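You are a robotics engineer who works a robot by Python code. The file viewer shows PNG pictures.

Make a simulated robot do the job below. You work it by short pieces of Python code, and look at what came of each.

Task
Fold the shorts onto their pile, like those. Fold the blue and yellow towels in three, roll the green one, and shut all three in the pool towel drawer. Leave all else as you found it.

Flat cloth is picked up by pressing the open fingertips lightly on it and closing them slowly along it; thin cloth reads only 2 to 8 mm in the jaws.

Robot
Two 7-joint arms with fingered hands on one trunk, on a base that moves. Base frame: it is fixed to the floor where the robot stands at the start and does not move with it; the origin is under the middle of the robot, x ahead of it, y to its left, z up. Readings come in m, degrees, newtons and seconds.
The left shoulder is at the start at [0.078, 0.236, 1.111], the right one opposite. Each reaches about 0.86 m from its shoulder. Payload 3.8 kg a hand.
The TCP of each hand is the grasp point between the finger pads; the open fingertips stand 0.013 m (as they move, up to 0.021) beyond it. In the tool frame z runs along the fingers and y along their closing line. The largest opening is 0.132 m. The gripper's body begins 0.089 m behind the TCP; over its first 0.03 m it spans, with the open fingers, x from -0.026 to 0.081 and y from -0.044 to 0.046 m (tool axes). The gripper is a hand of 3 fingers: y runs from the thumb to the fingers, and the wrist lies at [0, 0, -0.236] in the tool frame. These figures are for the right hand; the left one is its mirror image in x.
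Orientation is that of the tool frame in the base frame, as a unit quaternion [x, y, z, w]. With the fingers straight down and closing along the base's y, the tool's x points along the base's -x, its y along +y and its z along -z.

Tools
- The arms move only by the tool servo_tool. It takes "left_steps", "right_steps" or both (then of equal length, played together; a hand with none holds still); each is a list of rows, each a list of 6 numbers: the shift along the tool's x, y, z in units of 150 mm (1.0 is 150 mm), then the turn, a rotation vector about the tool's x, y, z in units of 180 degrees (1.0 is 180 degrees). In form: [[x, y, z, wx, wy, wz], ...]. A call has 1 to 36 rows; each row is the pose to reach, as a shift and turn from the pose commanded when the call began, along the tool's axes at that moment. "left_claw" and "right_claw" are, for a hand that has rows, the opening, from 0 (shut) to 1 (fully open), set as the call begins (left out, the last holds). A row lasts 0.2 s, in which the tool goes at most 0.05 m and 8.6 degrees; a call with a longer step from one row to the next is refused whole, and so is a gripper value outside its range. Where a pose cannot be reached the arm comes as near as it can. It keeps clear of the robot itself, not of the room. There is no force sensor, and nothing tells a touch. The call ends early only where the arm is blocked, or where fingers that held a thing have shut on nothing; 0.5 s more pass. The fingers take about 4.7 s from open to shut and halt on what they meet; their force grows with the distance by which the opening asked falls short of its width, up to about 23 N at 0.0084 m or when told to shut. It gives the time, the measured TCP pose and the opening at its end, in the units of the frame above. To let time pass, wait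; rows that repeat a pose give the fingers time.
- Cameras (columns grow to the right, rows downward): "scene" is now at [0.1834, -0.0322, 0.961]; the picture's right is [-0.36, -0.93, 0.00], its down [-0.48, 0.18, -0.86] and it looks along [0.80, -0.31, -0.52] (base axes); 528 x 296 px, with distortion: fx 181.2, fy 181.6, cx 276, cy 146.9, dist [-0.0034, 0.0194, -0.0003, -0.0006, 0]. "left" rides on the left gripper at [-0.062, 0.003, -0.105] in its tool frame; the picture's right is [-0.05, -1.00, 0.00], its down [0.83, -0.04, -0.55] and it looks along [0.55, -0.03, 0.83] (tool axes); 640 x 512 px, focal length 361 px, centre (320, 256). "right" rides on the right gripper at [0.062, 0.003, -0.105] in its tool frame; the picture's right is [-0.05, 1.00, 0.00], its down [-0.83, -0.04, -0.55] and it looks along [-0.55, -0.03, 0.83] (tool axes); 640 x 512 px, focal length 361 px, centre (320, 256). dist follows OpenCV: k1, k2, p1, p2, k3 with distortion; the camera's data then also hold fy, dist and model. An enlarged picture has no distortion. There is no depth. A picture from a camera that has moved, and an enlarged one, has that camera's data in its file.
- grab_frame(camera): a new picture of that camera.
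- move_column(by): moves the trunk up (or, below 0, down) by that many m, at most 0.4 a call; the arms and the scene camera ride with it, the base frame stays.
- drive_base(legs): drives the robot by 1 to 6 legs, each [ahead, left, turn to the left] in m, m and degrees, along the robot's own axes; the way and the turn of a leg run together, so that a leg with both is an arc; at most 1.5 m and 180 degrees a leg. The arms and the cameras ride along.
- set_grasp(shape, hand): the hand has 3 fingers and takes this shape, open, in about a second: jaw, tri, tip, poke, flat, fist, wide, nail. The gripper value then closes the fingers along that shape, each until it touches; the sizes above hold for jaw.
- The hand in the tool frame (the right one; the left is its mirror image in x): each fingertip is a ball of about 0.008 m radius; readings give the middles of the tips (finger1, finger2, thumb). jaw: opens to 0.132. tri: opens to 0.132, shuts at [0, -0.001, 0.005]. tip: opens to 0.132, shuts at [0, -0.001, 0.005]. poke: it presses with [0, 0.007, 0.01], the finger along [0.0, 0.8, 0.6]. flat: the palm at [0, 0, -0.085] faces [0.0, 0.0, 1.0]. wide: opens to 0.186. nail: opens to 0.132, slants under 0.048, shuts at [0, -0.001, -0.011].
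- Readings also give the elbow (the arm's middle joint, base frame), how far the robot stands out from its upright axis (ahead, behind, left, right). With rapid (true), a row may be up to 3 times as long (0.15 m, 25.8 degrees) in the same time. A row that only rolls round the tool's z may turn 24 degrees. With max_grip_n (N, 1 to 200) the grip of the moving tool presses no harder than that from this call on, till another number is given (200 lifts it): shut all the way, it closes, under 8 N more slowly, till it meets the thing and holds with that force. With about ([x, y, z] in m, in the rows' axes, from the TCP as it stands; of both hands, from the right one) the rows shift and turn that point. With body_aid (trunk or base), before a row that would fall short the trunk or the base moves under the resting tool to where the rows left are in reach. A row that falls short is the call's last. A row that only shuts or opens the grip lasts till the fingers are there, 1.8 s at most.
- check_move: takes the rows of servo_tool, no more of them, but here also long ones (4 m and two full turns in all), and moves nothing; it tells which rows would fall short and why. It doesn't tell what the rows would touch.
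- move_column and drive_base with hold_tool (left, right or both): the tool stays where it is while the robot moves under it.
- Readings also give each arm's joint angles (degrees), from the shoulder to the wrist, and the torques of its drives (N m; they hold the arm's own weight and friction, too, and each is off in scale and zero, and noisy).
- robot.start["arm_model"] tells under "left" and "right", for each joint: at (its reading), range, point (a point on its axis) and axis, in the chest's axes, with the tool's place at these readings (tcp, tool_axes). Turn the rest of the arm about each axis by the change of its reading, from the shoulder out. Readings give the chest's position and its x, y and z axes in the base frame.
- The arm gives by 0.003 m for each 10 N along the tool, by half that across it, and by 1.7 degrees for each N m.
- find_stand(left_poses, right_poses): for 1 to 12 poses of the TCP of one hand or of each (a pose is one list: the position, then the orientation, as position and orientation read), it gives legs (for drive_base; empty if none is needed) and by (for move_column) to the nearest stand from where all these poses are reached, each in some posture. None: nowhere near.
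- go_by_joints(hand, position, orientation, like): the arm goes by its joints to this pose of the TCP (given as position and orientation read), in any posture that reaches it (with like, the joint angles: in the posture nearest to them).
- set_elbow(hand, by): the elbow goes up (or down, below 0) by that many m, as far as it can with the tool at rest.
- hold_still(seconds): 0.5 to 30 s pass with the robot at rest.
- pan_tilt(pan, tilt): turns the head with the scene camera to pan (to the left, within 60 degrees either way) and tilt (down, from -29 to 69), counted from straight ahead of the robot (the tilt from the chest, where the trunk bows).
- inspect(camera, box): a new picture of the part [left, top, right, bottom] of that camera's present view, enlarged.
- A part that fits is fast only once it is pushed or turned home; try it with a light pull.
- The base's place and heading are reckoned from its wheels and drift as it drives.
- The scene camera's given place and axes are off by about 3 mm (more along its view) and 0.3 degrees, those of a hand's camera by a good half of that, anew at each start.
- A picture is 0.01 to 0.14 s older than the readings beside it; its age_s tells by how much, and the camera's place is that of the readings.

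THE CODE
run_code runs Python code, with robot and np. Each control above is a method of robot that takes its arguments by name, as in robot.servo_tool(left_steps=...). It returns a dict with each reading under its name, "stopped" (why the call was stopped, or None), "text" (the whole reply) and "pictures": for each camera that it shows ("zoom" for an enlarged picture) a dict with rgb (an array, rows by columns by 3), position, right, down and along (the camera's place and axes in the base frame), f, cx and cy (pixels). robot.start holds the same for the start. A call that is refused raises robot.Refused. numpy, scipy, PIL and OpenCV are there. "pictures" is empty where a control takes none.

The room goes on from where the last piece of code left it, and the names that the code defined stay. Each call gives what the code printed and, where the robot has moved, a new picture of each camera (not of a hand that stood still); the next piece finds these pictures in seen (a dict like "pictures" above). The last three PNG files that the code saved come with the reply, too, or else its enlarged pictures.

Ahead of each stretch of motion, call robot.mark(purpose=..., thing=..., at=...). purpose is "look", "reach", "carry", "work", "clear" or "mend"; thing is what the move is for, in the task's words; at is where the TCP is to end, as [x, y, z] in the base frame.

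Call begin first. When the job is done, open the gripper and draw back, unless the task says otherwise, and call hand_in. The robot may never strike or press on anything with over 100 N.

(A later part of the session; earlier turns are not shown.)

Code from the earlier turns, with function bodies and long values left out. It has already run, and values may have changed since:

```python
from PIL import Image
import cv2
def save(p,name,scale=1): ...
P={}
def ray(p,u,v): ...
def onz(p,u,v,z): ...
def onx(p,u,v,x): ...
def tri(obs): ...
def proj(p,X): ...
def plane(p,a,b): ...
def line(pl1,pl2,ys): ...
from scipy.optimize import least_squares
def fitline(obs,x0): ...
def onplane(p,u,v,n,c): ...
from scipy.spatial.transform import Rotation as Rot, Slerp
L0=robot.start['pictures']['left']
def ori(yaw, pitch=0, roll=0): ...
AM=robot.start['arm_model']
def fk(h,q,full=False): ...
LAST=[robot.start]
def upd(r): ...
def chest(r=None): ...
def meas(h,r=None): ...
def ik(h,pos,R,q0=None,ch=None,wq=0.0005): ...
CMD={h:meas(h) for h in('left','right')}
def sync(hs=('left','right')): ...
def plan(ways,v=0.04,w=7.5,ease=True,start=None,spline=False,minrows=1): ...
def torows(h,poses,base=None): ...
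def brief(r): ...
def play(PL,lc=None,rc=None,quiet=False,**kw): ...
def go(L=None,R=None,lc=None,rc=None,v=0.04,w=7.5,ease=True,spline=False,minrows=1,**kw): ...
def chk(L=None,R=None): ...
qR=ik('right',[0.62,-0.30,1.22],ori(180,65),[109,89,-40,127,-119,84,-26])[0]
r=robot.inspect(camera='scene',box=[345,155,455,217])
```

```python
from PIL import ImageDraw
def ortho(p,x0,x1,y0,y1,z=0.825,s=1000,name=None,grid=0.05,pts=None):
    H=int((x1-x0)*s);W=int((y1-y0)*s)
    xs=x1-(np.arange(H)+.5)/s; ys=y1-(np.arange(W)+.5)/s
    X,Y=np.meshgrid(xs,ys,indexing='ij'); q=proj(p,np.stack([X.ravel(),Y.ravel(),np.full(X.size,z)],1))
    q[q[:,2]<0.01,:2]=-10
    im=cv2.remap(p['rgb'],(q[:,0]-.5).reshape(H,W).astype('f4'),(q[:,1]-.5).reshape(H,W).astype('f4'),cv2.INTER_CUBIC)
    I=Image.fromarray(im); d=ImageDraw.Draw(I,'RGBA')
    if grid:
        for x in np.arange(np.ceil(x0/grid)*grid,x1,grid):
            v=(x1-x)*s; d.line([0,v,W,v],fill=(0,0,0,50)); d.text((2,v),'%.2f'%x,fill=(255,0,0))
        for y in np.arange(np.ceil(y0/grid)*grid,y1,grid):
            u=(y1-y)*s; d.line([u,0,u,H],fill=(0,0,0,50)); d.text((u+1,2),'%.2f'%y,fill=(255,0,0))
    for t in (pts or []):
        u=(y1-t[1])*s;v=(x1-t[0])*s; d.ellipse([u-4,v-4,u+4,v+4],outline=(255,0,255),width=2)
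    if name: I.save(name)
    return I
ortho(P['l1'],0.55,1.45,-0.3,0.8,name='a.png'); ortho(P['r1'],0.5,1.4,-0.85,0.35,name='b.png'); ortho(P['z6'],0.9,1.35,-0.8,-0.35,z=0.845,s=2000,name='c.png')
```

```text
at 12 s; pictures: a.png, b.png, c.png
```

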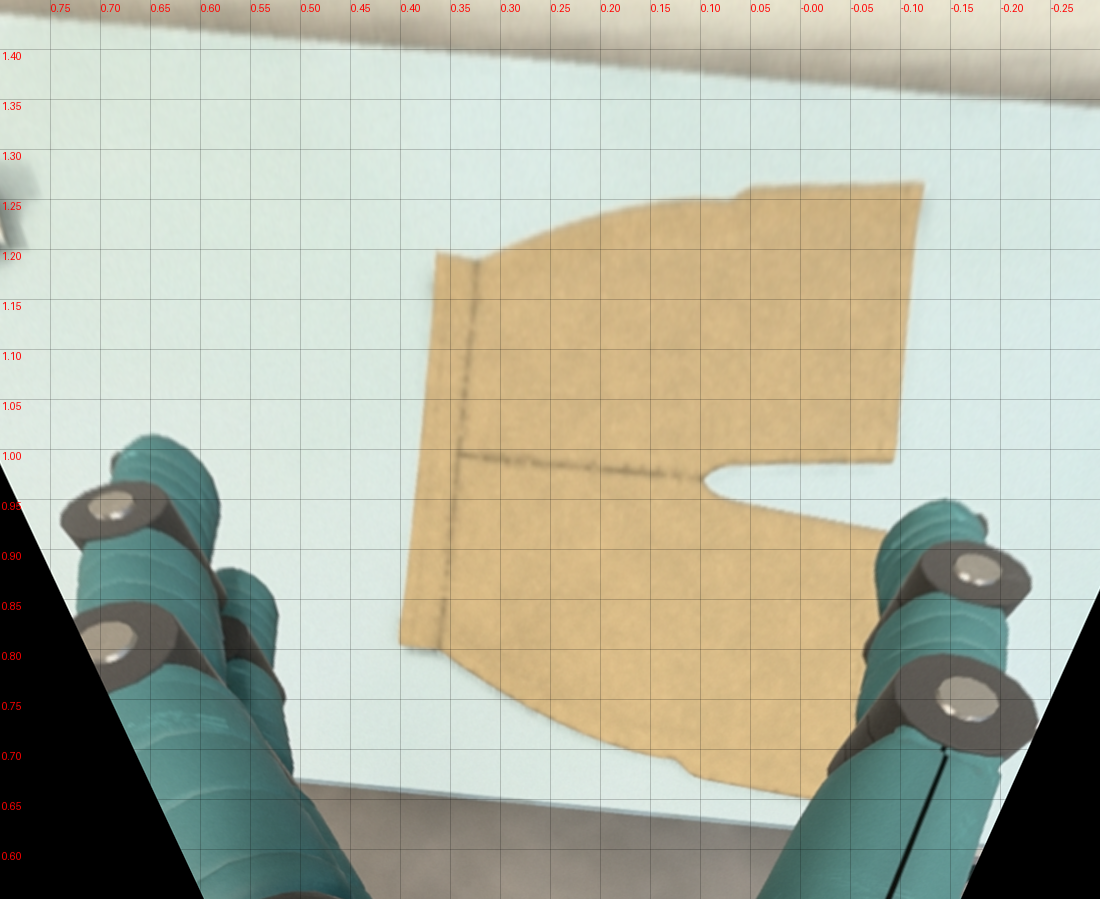

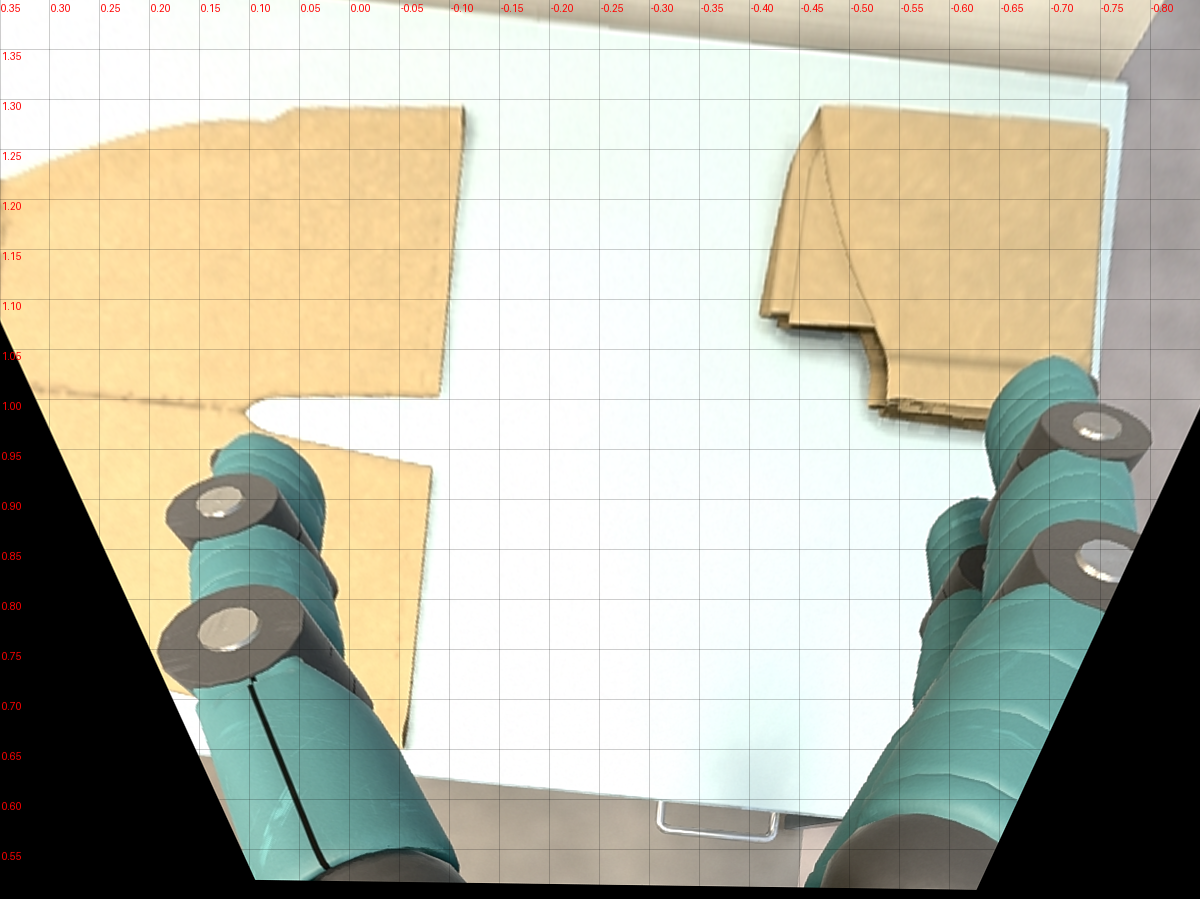

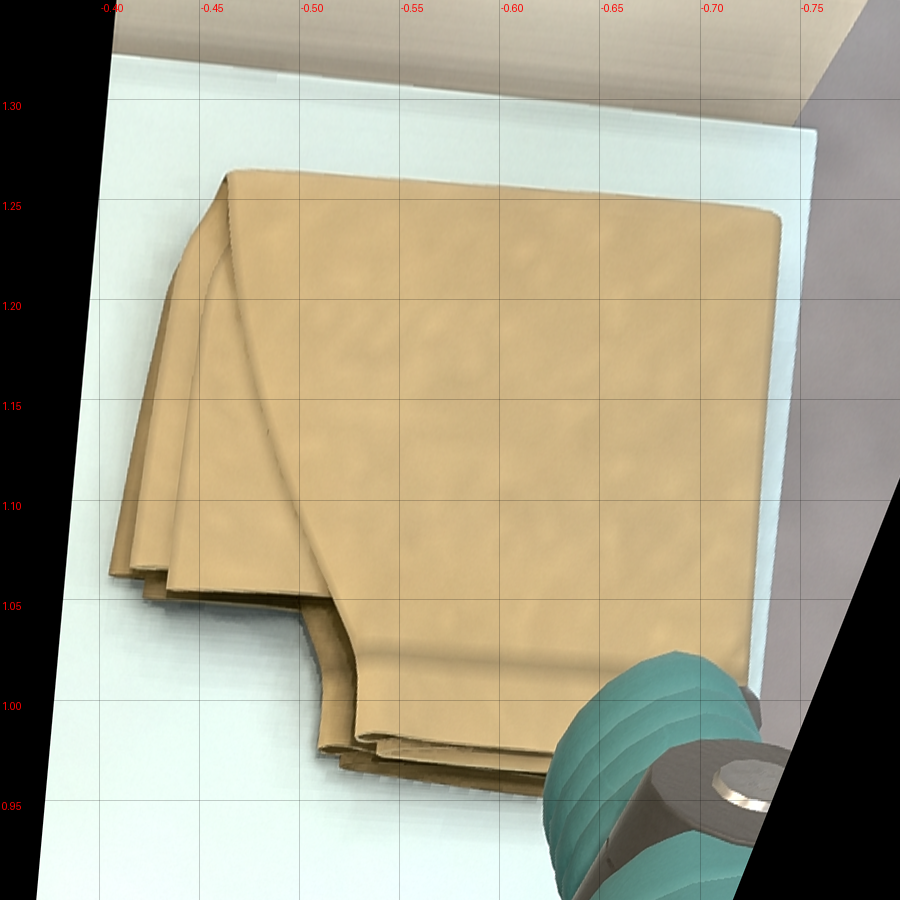

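```python
robot.mark(purpose='look',thing='room between robot and table',at=[0.62,0.25,1.22])
r=upd(robot.pan_tilt(pan=0,tilt=69)); print(r['head pan, tilt'])
p=robot.grab_frame(camera='scene')['pictures']['scene']; P['s4']=p; print(p['position'],p['along']); save(p,'a.png',2)
save(L0['rgb'][150:512,140:420],'b.png',2.5)
```

```text
[-0.1, 57.2]
[ 0.1692 -0.0001  0.9243] [ 0.5417 -0.0009 -0.8406]
at 13 s; pictures: scene, a.png, b.png
```

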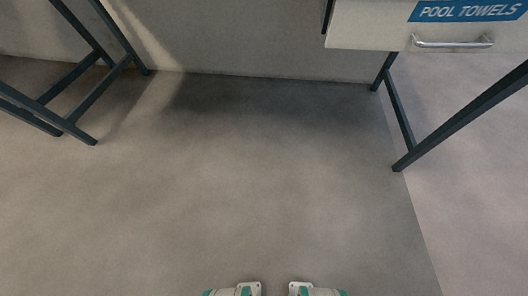

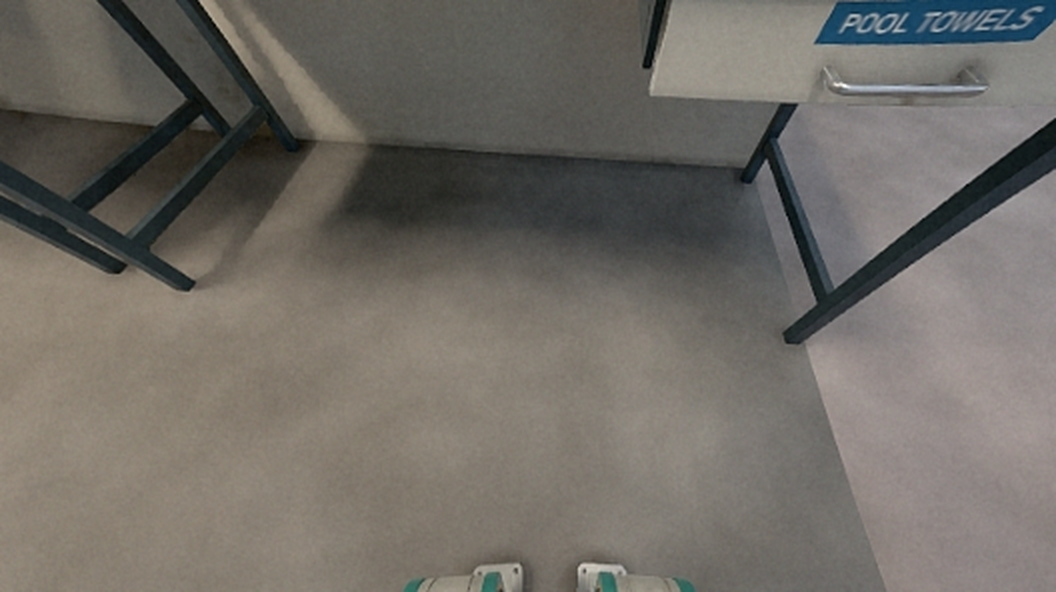

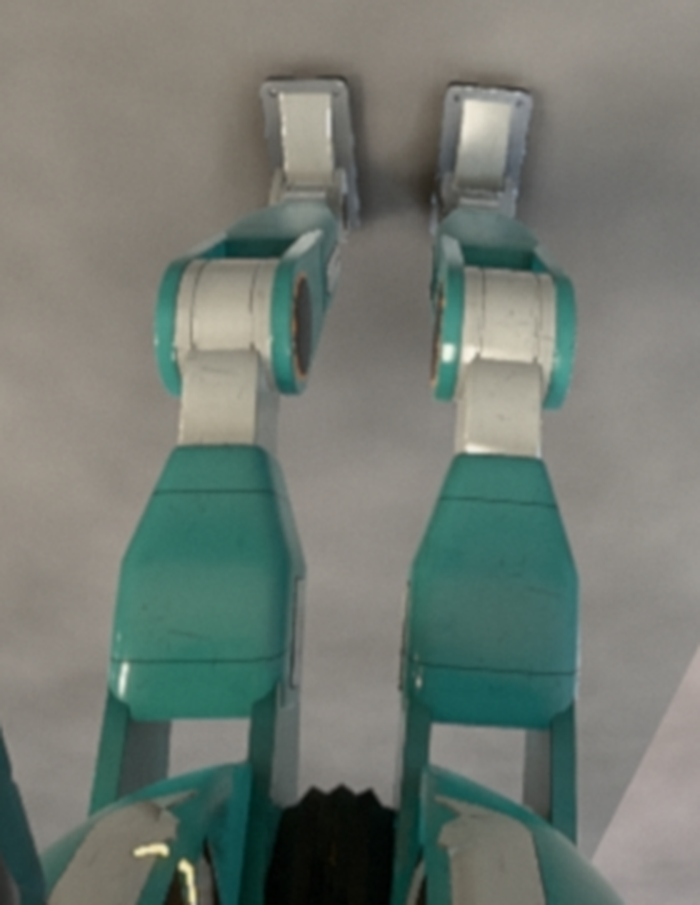

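```python
th=np.radians(-5.4); nT=np.array([np.cos(th),np.sin(th),0]); dT=np.array([-np.sin(th),np.cos(th),0]); TH=-5.4
def T(U,W,z): return nT*U+dT*W+np.array([0,0,z])
def UW(p): p=np.array(p); return np.array([p[:2]@nT[:2],p[:2]@dT[:2]]+list(p[2:]))
for pitch in (0,15,30,45,60,75,90):
    out=[]
    for z in (0.83,0.95,1.1):
        best=0;q=[100,60,-60,90,-110,70,-20]
        for x in np.arange(0.4,1.0,0.01):
            qq,e=ik('left',[x,0.236,z],ori(0,pitch),q)
            if e<0.001: best=x;q=qq
            else: break
        out.append((z,round(float(best),2),int(q[3])))
    print(pitch,out)
for q in [(784,338),(192,287)]: print(UW(onz(P['s4'],q[0]/2,q[1]/2,0)))
print(UW(onplane(P['s4'],650/2,95/2,nT,0.642)),UW(onplane(P['s0'],250,151,nT,0.642)),UW(onplane(P['s0'],392,131,nT,0.642)))
```

```text
0 [(0.83, 0.7, 11), (0.95, 0.69, 28), (1.1, 0.66, 19)]
15 [(0.83, 0.76, 11), (0.95, 0.76, 11), (1.1, 0.72, 26)]
30 [(0.83, 0.0, 90), (0.95, 0.0, 90), (1.1, 0.79, 15)]
45 [(0.83, 0.0, 90), (0.95, 0.0, 90), (1.1, 0.0, 90)]
60 [(0.83, 0.0, 90), (0.95, 0.0, 90), (1.1, 0.0, 90)]
75 [(0.83, 0.0, 90), (0.95, 0.0, 90), (1.1, 0.0, 90)]
90 [(0.83, 0.87, 14), (0.95, 0.0, 90), (1.1, 0.0, 90)]
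[ 0.6749 -0.5922  0.    ]
[0.6849 1.156  0.    ]
[ 0.642  -0.066   0.6719] [ 0.642  -0.0622  0.6741] [ 0.642  -0.5769  0.6717]
at 13 s; pictures: none, as the robot has not moved
```

```python
def base(): return np.array(LAST[0]['robot x, y, heading'])
def leg_to(U,W,hd):
    b=base(); d=T(U,W,0)[:2]-b[:2]; dh=TH+hd-b[2]; a=np.radians(b[2]+dh/2); k=np.sinc(np.radians(dh)/2/np.pi)
    return [float((d[0]*np.cos(a)+d[1]*np.sin(a))/k),float((-d[0]*np.sin(a)+d[1]*np.cos(a))/k),float(dh)]
def drive(U,W,hd=0,**kw):
    l=leg_to(U,W,hd); t0=LAST[0]['t']
    r=upd(robot.drive_base(legs=[l],**kw)); sync(); b=base()
    print('leg',np.round(l,3),'took %.1f'%(r['t']-t0),'now UW',UW([b[0],b[1]]),'hd',round(b[2]-TH,1),r['stopped'],'chest',r['chest position'])
    return r
def O(yaw,pitch=0,roll=0):
    # table-frame orientation: pitch>0 tilts fingers to +U, roll>0 tilts fingers to +W
    return Rot.from_euler('z',TH,degrees=True)*ori(yaw,pitch,roll)
print(O(0,0,10).apply([0,0,1]))
def orthoT(p,U0,U1,W0,W1,z=0.825,s=1000,name=None,grid=0.05,pts=None):
    Rz=Rot.from_euler('z',-TH,degrees=True); q=dict(p)
    for k in('position','right','down','along'): q[k]=Rz.apply(np.array(p[k]))
    return ortho(q,U0,U1,W0,W1,z,s,name,grid,pts)
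robot.mark(purpose='reach',thing='shorts',at=list(T(0.92,0.49,1.22)))
upd(robot.pan_tilt(pan=0,tilt=22))
r=drive(0.30,0.24)
for h in('left','right','scene'): P[h]=robot.grab_frame(camera=h)['pictures'][h]
orthoT(P['left'],0.55,1.45,-0.1,1.3,name='a.png',s=800); orthoT(P['right'],0.55,1.45,-0.7,0.6,name='b.png',s=800)
```

```text
[ 0.0163  0.1729 -0.9848]
leg [ 0.311  0.227 -5.5  ] took 3.0 now UW [0.304  0.2412] hd 0.1 None chest [0.3573, 0.2068, 1.1058]
at 18 s; pictures: scene, right, left, a.png, b.png
```

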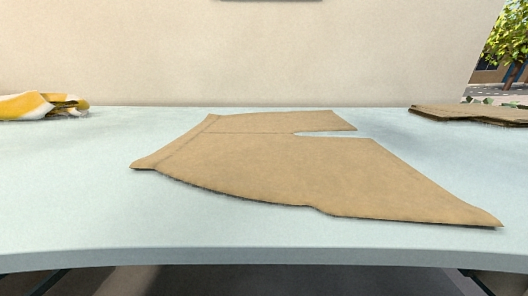

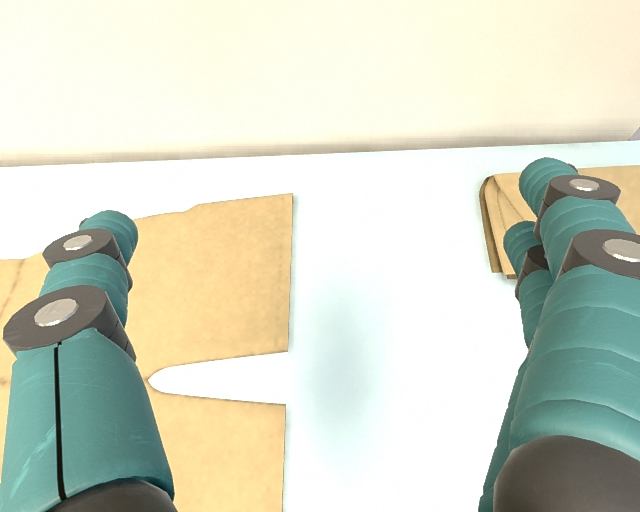

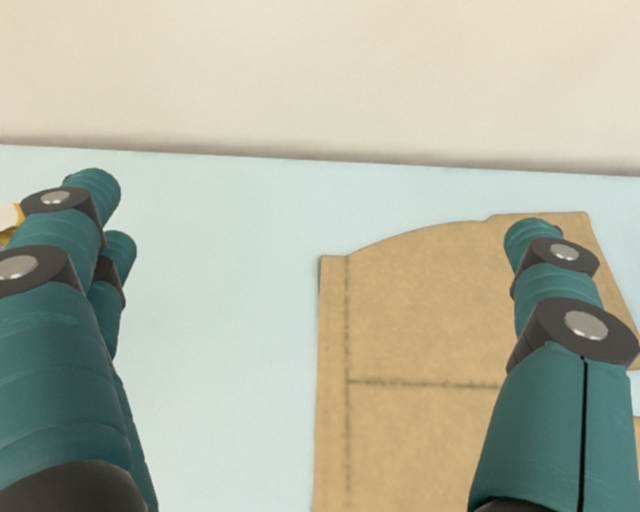

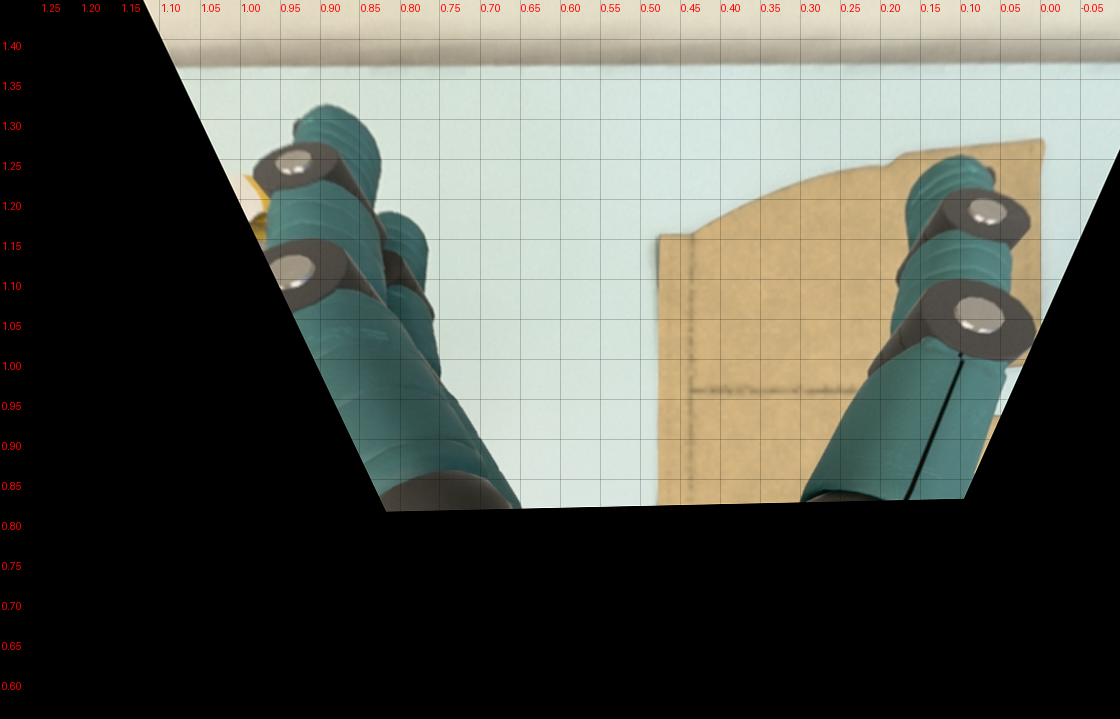

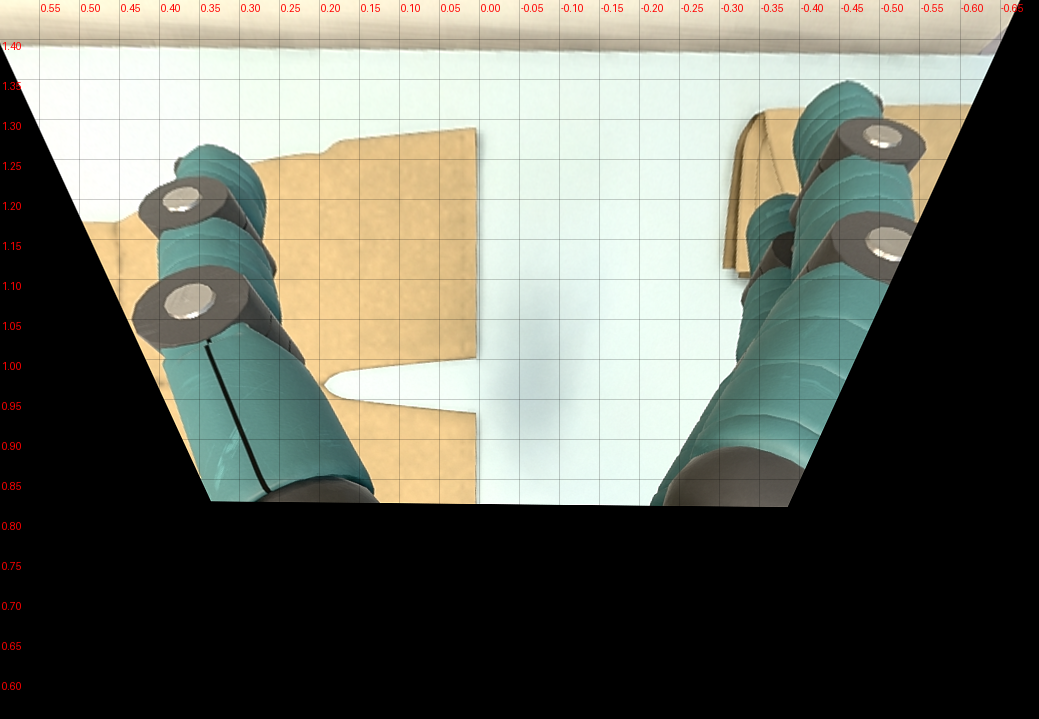

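```python
orthoT(P['scene'],0.55,1.1,-0.1,0.6,name='a.png',s=1400)
Lw=[(T(0.84,0.47,1.05),O(55,25)),(T(0.797,0.45,0.875),O(90))]
Rw=[(T(0.77,-0.02,1.05),O(125,25)),(T(0.688,0.03,0.875),O(90))]
r=chk(L=Lw,R=Rw)
if 'every row' in r['text']:
    robot.mark(purpose='reach',thing='shorts, near waist and hem corners',at=list(Rw[-1][0]))
    r=go(L=Lw,R=Rw,lc=0.42,rc=0.34,spline=True)
    print(r['left_fingertips'],r['right_fingertips'],r['left_joint torques'],r['right_joint torques'])
```

```text
every row is in reach
left fingertips at the last pose, as now bent (base frame): [[0.763, 0.392, 0.87], [0.761, 0.368, 0.87], [0.91, 0.366, 0.871]]
right fingertips at the last pose, as now bent (base frame): [[0.612, -0.04, 0.87], [0.614, -0.017, 0.87], [0.761, -0.042, 0.871]]
t 21.3 
 l p[0.8358, 0.3726, 0.8741] err(mm)[-0.  -0.4 -0.9] 0.2deg w 0.0557 q[88, 66, -55, 107, -93, 96, 60] elb[0.68 0.63 1.08]
 r p[0.6871, -0.0353, 0.8749] err(mm)[-0.7 -0.4 -0.1] 0.1deg w 0.0452 q[95, 80, -68, 132, -88, 85, 75] elb[ 0.56 -0.3   1.14]
 base [0.3255, 0.2116, -5.3] chest [0.3571, 0.2068, 1.106] stopped: None
[[-0.0116, 0.0359, 0.0055], [0.012, 0.0362, 0.0053], [-0.0001, -0.037, 0.004]] [[0.0123, 0.0305, 0.0052], [-0.0125, 0.0296, 0.0053], [-0.0003, -0.0309, 0.0039]] [12.71, 5.61, 5.38, 0.51, -0.11, 0.08, 0.12] [8.76, 5.76, 5.05, 0.05, -0.11, -0.18, -0.06]
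at 21 s; pictures: scene, right, left, a.png
```

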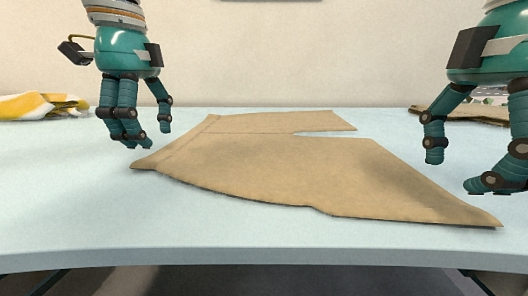

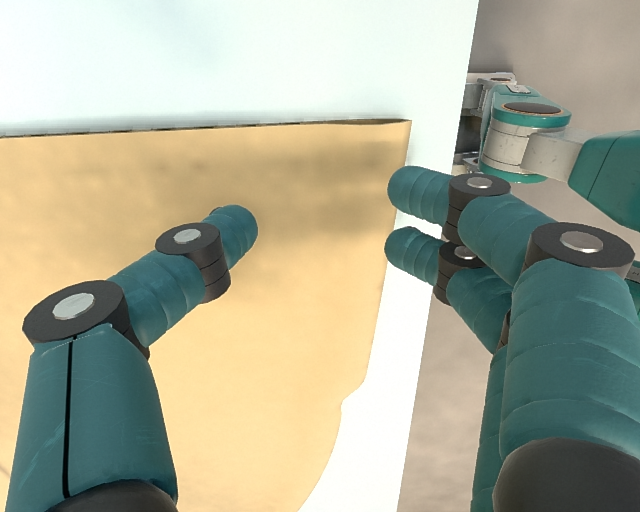

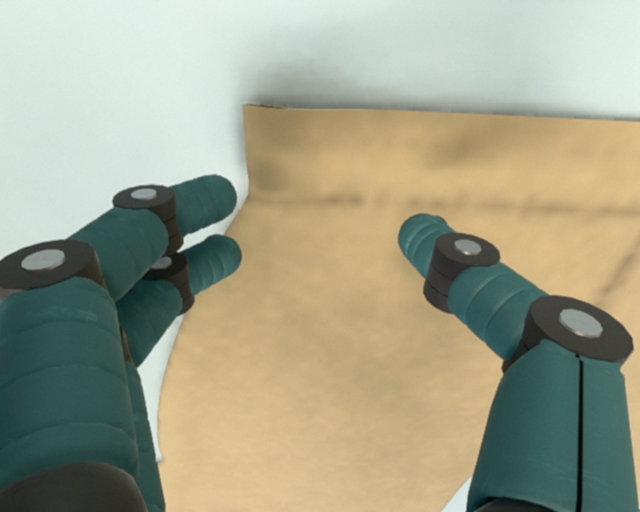

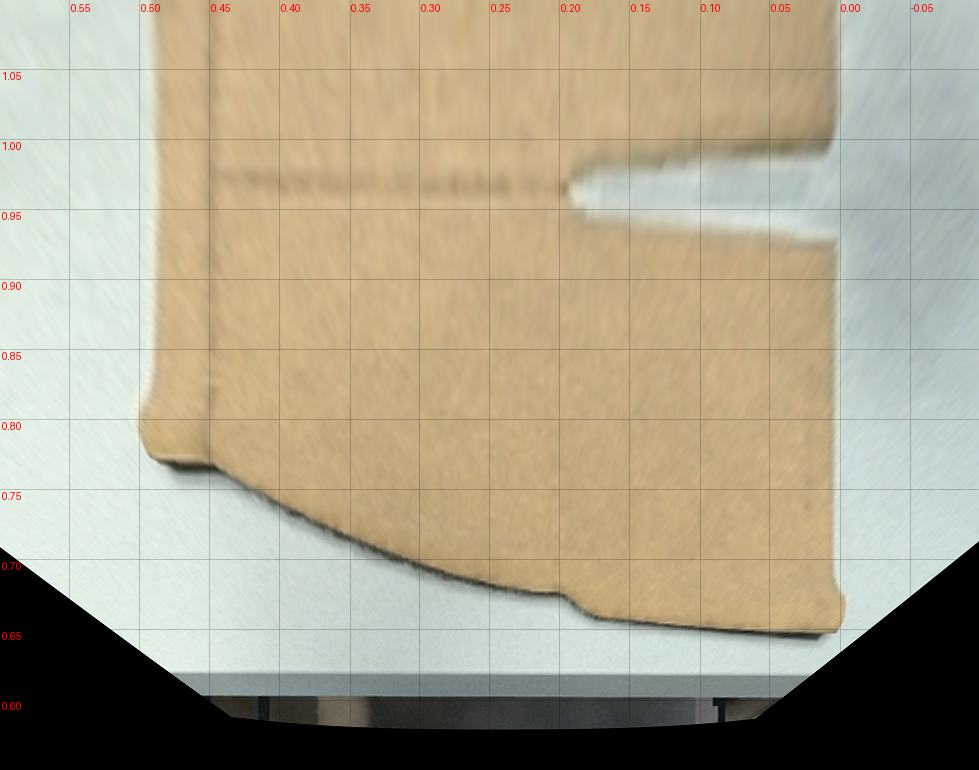

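```python
def snap(hs=('left','right','scene')):
    for h in hs: P[h]=robot.grab_frame(camera=h)['pictures'][h]
def zoom(cam,box,name=None,sc=1):
    p=robot.inspect(camera=cam,box=[int(b) for b in box])['pictures']['zoom']
    if name: save(p,name,sc)
    return p
def tips(h):
    p,R=meas(h); return np.array([UW(p+R.apply(t)) for t in LAST[0][h+'_fingertips']])
snap()
zl=zoom('scene',[100,115,200,180],'a.png',2); zr=zoom('scene',[420,170,528,240],'b.png',2)
print(tips('left'),tips('right'))
for z in(0.82,0.825,0.83): print(z,UW(onz(P['left'],243,104,z)),UW(onz(P['right'],411,120,z)),UW(onz(P['right'],474,50,z)),UW(onz(P['right'],400,500,z)), UW(onz(P['scene'],264,247,z)))
X,e=tri([(P['left'],243,104),(P['scene'],130,167)]);print(UW(X),e)
X,e=tri([(P['right'],411,120),(P['scene'],503,225)]);print(UW(X),e)
for h in('left','right'):
    print(proj(P[h],[meas(h)[0]+meas(h)[1].apply(t) for t in LAST[0][h+'_fingertips']]))
    print('zl/zr',2*proj(zl if h=='left' else zr,[meas(h)[0]+meas(h)[1].apply(t) for t in LAST[0][h+'_fingertips']]))
```

```text
[[0.7611 0.4611 0.8685]
 [0.7609 0.4375 0.8688]
 [0.834  0.4498 0.8702]] [[0.6569 0.0172 0.8697]
 [0.6578 0.042  0.8695]
 [0.7183 0.0298 0.871 ]]
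0.82 [0.7627 0.4777 0.82  ] [0.6473 0.006  0.82  ] [ 0.6253 -0.0189  0.82  ] [0.6268 0.3612 0.82  ] [0.623  0.2518 0.82  ]
0.825 [0.7636 0.4787 0.825 ] [0.6484 0.0047 0.825 ] [ 0.6271 -0.0194  0.825 ] [0.6286 0.3489 0.825 ] [0.619  0.2514 0.825 ]
0.83 [0.7646 0.4798 0.83  ] [0.6496 0.0035 0.83  ] [ 0.629  -0.0198  0.83  ] [0.6303 0.3366 0.83  ] [0.6149 0.251  0.83  ]
[0.7641 0.481  0.8319] [0.0012021704240916115, 0.0012021704240916275]
[0.6487 0.0041 0.827 ] [0.0002976404067976711, 0.0002976404067978131]
[[215.4469 187.0457   0.1195]
 [221.4762 247.5411   0.1323]
 [427.197  229.6353   0.1266]]
zl/zr [[390.0662 290.5167   0.5724]
 [525.2336 289.8931   0.5717]
 [685.9437 155.0951   0.7063]]
[[410.2529 193.2927   0.119 ]
 [401.8208 255.7364   0.1329]
 [231.8648 236.4436   0.1266]]
zl/zr [[724.6205 126.2147   0.377 ]
 [514.8812 122.7713   0.3789]
 [228.4298 -98.1306   0.4898]]
at 21 s; pictures: a.png, b.png
```

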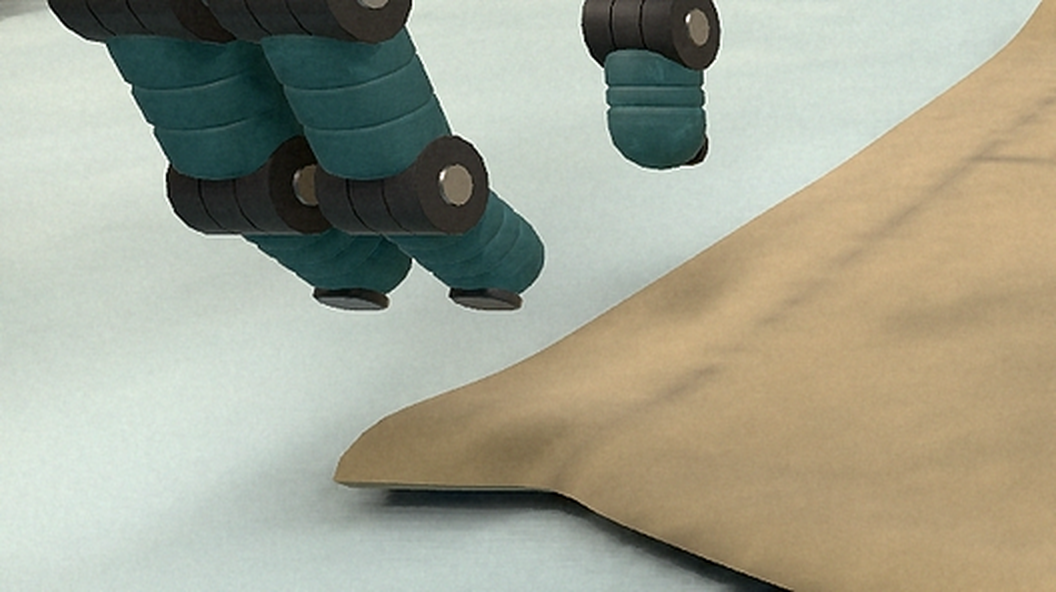

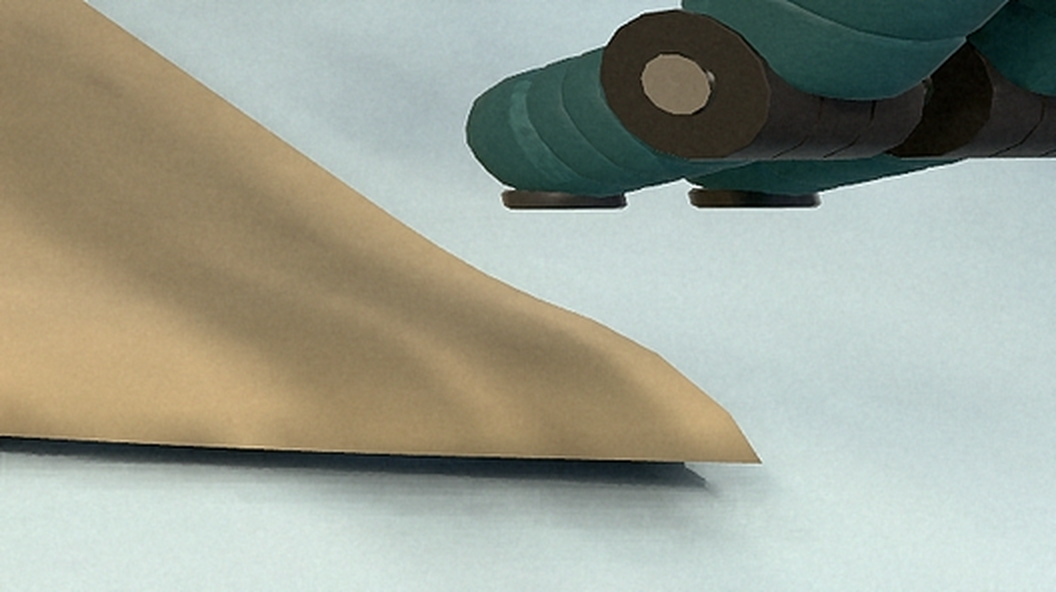

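```python
def jac_force(h,r,r0):
    q=np.array(r[h+'_joint angles']); a,b,pts=fk(h,q,True); c,C=chest(r)
    J=np.zeros((3,7))
    for i in range(7):
        qq=q.copy(); qq[i]+=0.01; J[:,i]=C@(fk(h,qq)[0]-a)/np.radians(0.01)
    dt=np.array(r[h+'_joint torques'])-np.array(r0[h+'_joint torques'])
    return (-np.linalg.lstsq(J.T,dt,rcond=None)[0]).round(1)
r0=LAST[0]
r=go(L=(T(0.804,0.452,0.836),O(90)),R=(T(0.688,0.03,0.836),O(90)),v=0.012)
print(jac_force('left',r,r0),jac_force('right',r,r0)); print(r['left_fingertips'],r['right_fingertips'])
zl=zoom('scene',[100,125,200,190],'a.png',2); zr=zoom('scene',[420,180,528,250],'b.png',2)
```

```text
t 22.6 
 l p[0.843, 0.3742, 0.8358] err(mm)[ 0.  -0.1 -0.2] 0.2deg w 0.0557 q[84, 64, -57, 105, -97, 92, 58] elb[0.68 0.63 1.06]
 r p[0.6872, -0.0351, 0.837] err(mm)[-0.6 -0.2  1. ] 0.3deg w 0.0452 q[90, 78, -70, 132, -94, 82, 76] elb[ 0.56 -0.3   1.12]
 base [0.3255, 0.2116, -5.3] chest [0.3571, 0.2068, 1.106] stopped: None
[ 2.2 -0.4 -1.3] [ 2.   1.1 -3.3]
[[-0.0116, 0.0359, 0.0055], [0.012, 0.0362, 0.0053], [-0.0001, -0.037, 0.004]] [[0.0123, 0.0305, 0.0052], [-0.0125, 0.0296, 0.0053], [-0.0003, -0.0309, 0.0039]]
at 23 s; pictures: scene, right, left, a.png, b.png
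```

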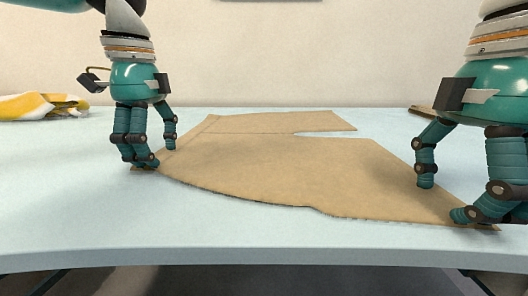

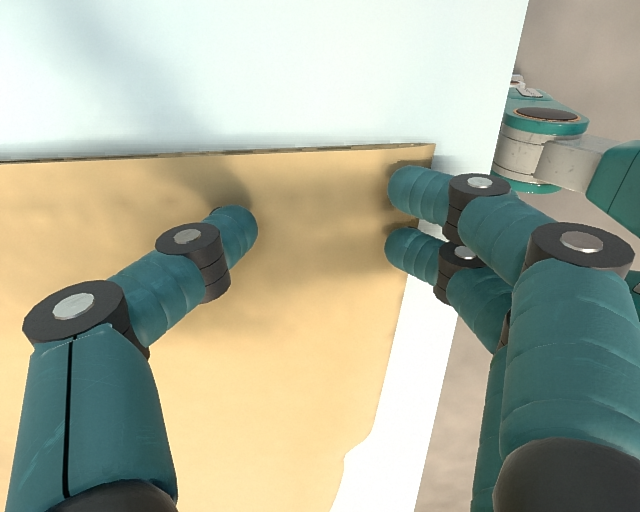

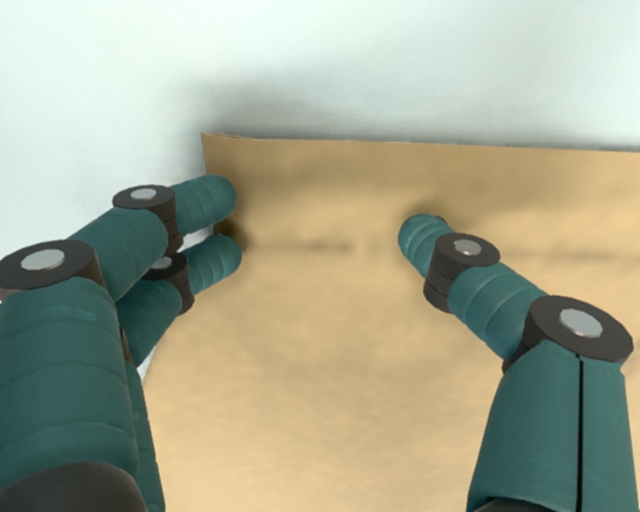

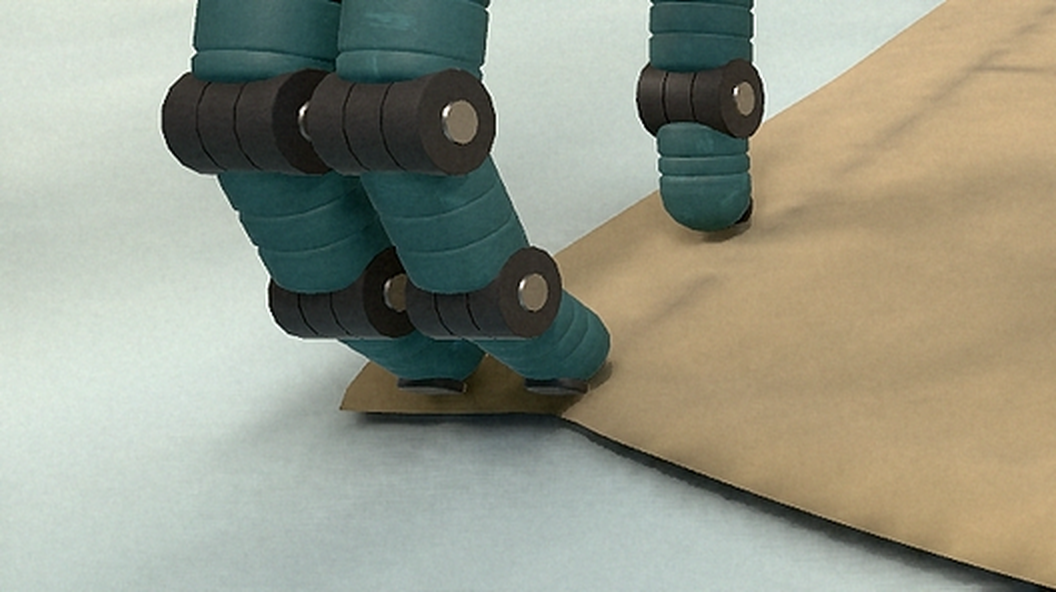

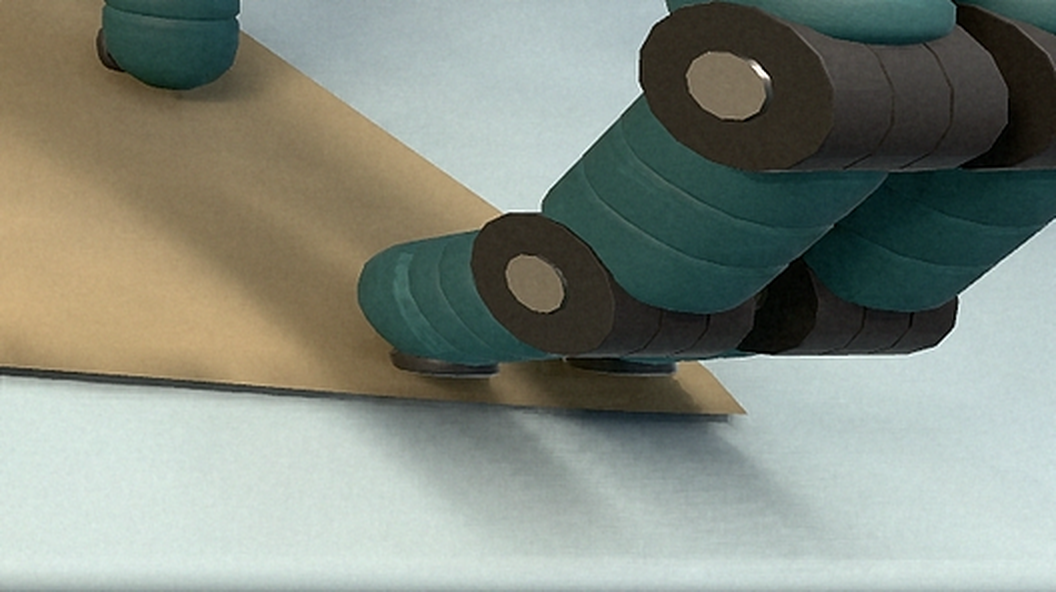

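```python
r=go(L=(T(0.804,0.452,0.8325),O(90,-1.2)),R=(T(0.688,0.03,0.834),O(90,-1.2)),v=0.002)
print(jac_force('left',r,r0),jac_force('right',r,r0)); print(r['left_fingertips'],r['right_fingertips'])
def hold(n,hs=('left','right'),**kw):
    return play({h:[CMD[h]]*n for h in hs},**kw)
robot.mark(purpose='work',thing='shorts, pinch the near corners',at=list(CMD['right'][0]))
r=hold(2,lc=0,rc=0)
print(jac_force('left',r,r0),jac_force('right',r,r0)); print(r['left_fingertips'],r['right_fingertips'])
zl=zoom('scene',[100,125,200,190],'a.png',2); zr=zoom('scene',[400,170,528,250],'b.png',2)
```

```text
t 23.5 
 l p[0.8433, 0.3741, 0.8334] err(mm)[ 0.3 -0.2  0.9] 0.2deg w 0.0557 q[84, 63, -57, 103, -96, 92, 57] elb[0.69 0.62 1.06]
 r p[0.6875, -0.035, 0.8366] err(mm)[-0.3 -0.1  2.6] 0.4deg w 0.0452 q[90, 77, -70, 131, -93, 82, 75] elb[ 0.56 -0.3   1.12]
 base [0.3255, 0.2116, -5.3] chest [0.3568, 0.2068, 1.1061] stopped: None
[ 0.5 -0.2  0.2] [ 1.3 -1.1  3. ]
[[-0.0116, 0.0359, 0.0055], [0.012, 0.0362, 0.0053], [-0.0001, -0.037, 0.004]] [[0.0123, 0.0305, 0.0052], [-0.0125, 0.0296, 0.0053], [-0.0003, -0.0309, 0.0039]]
t 26.9 
 l p[0.8434, 0.3733, 0.8348] err(mm)[ 0.4 -1.   2.3] 0.2deg w 0.0000 q[85, 63, -57, 103, -96, 92, 57] elb[0.69 0.62 1.06]
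 r p[0.6875, -0.0343, 0.8357] err(mm)[-0.3  0.6  1.7] 0.3deg w 0.0055 q[90, 77, -70, 131, -93, 82, 75] elb[ 0.56 -0.3   1.12]
 base [0.3255, 0.2116, -5.3] chest [0.3569, 0.2068, 1.106] stopped: None
[ 0.1 -1.7  3.3] [ 2.6  2.7 -0.2]
[[-0.012, 0.0072, 0.0062], [0.0123, 0.0057, 0.0058], [0.0, -0.0121, 0.0053]] [[0.0119, 0.0019, 0.0043], [-0.0124, 0.0045, 0.004], [-0.001, -0.014, 0.0028]]
at 27 s; pictures: scene, right, left, a.png, b.png
```

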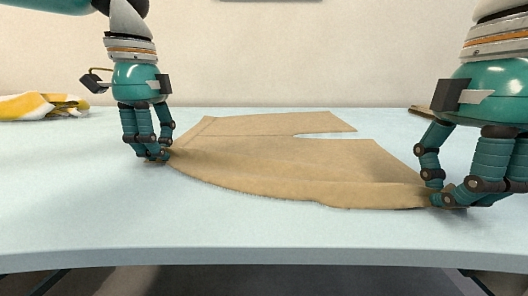

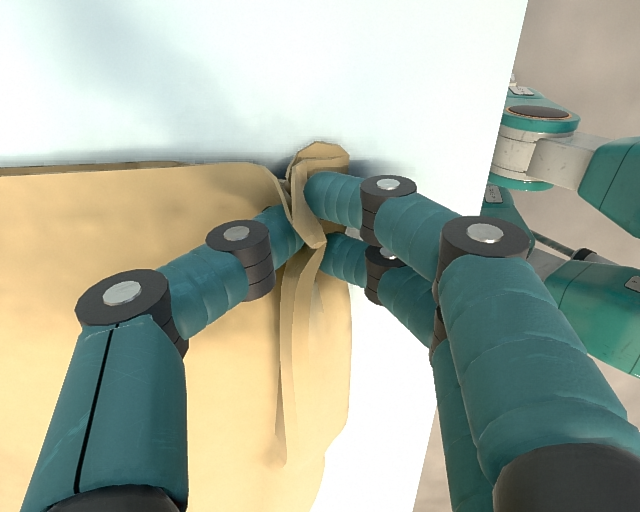

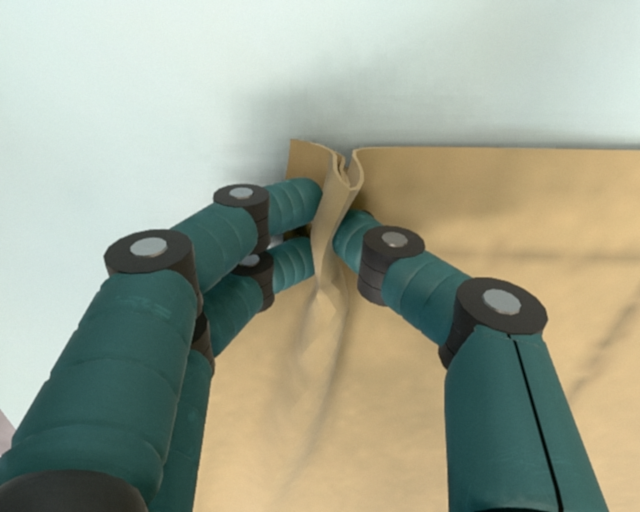

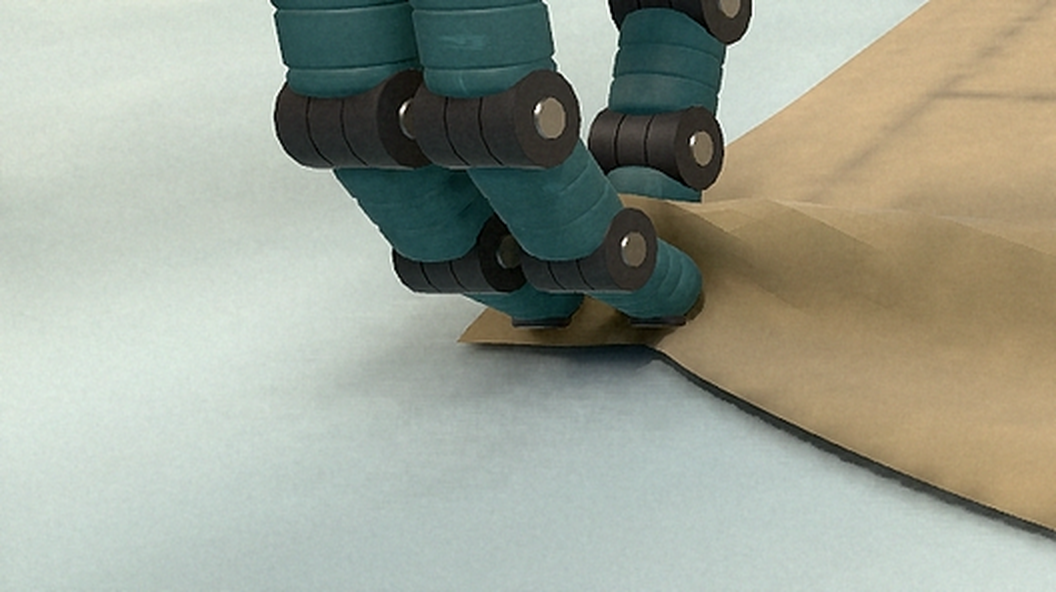

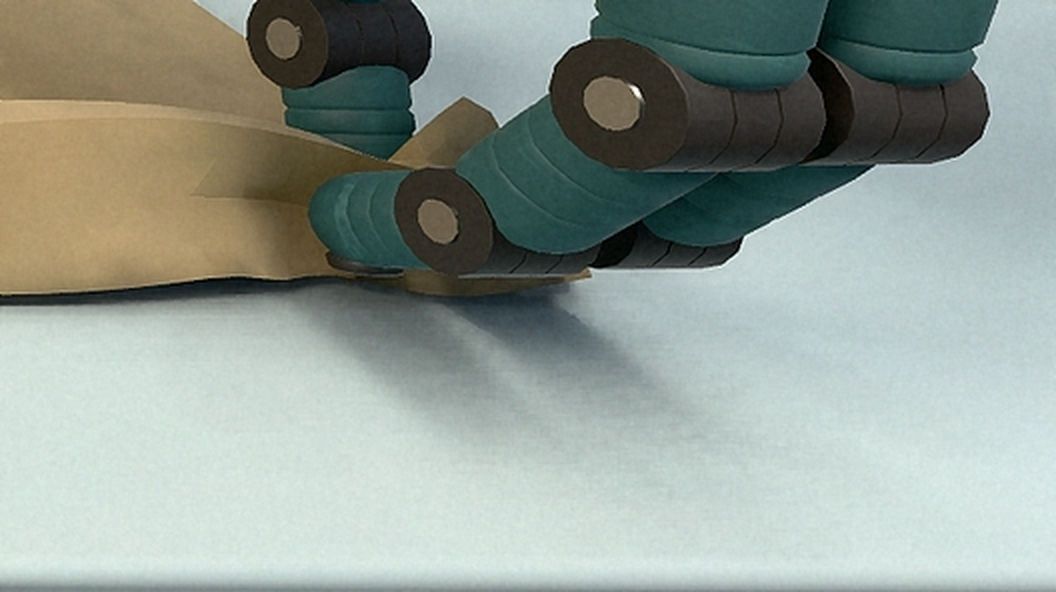

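```python
snap(['scene']); z=zoom('scene',[170,80,390,204]); orthoT(z,0.7,1.4,-0.1,0.6,z=0.824,name='a.png',s=1300); save(z,'b.png',2)
```

```text
at 27 s; pictures: a.png, b.png
```

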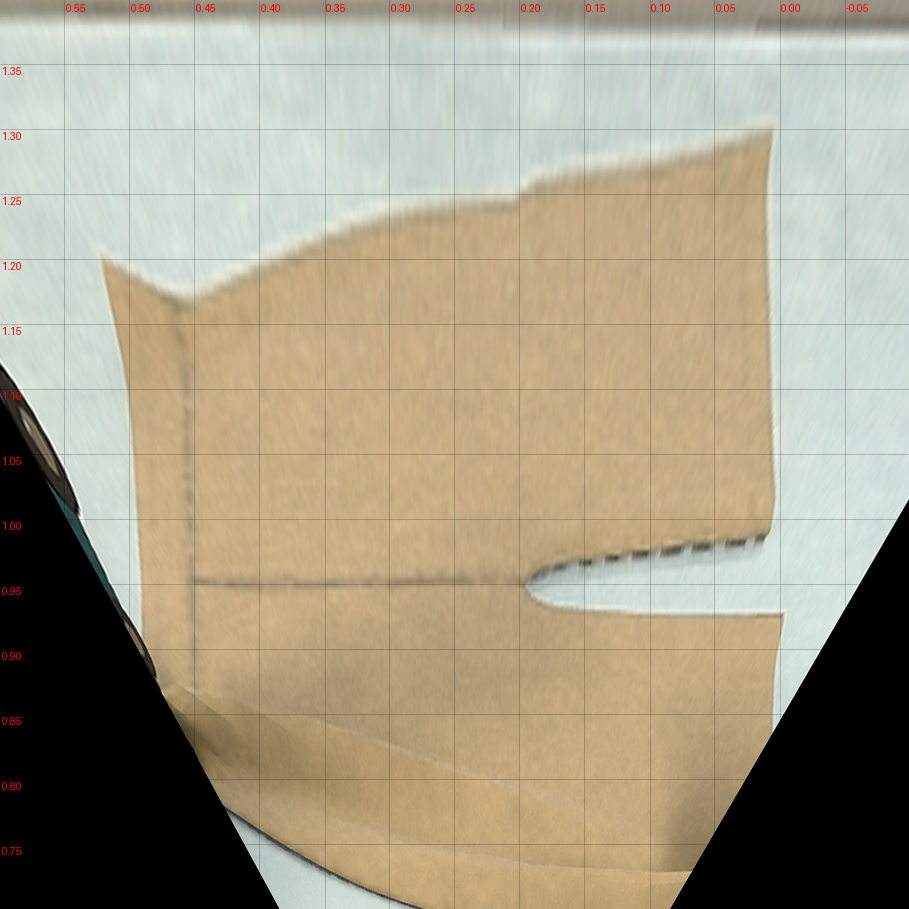

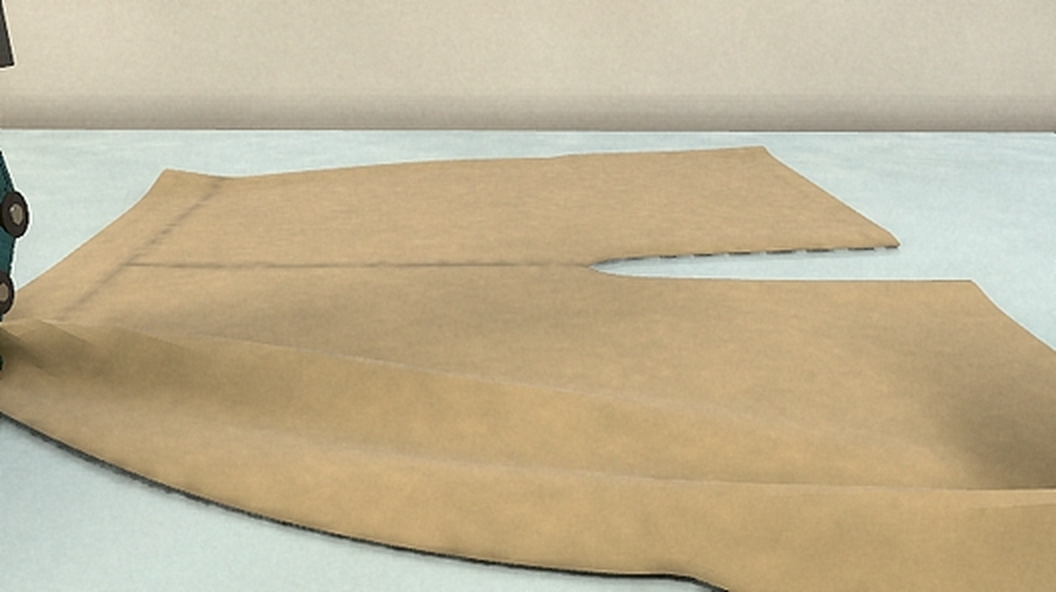

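```python
robot.mark(purpose='work',thing='shorts, fold one leg over the other',at=list(T(1.205,0.03,0.86)))
Lw=[(T(0.812,0.452,0.865),O(90,0)),(T(0.86,0.452,0.935),O(90,0))]
Rw=[(T(0.703,0.03,0.885),O(90,0)),(T(0.795,0.028,1.02),O(90,0))]
r=go(L=Lw,R=Rw,v=0.025,spline=True)
z=zoom('scene',[100,20,480,234],'a.png',2)
```

```text
t 29.5 
 l p[0.8985, 0.3683, 0.9357] err(mm)[-0.2 -0.8  0.7] 0.3deg w 0.0000 q[97, 60, -54, 89, -92, 102, 50] elb[0.71 0.59 1.11]
 r p[0.7936, -0.0476, 1.0201] err(mm)[-0.5 -0.7  0.1] 0.4deg w 0.0052 q[111, 72, -62, 102, -75, 103, 58] elb[ 0.6  -0.26  1.18]
 base [0.3255, 0.2116, -5.3] chest [0.3574, 0.2066, 1.1055] stopped: None
at 30 s; pictures: scene, right, left, a.png
```

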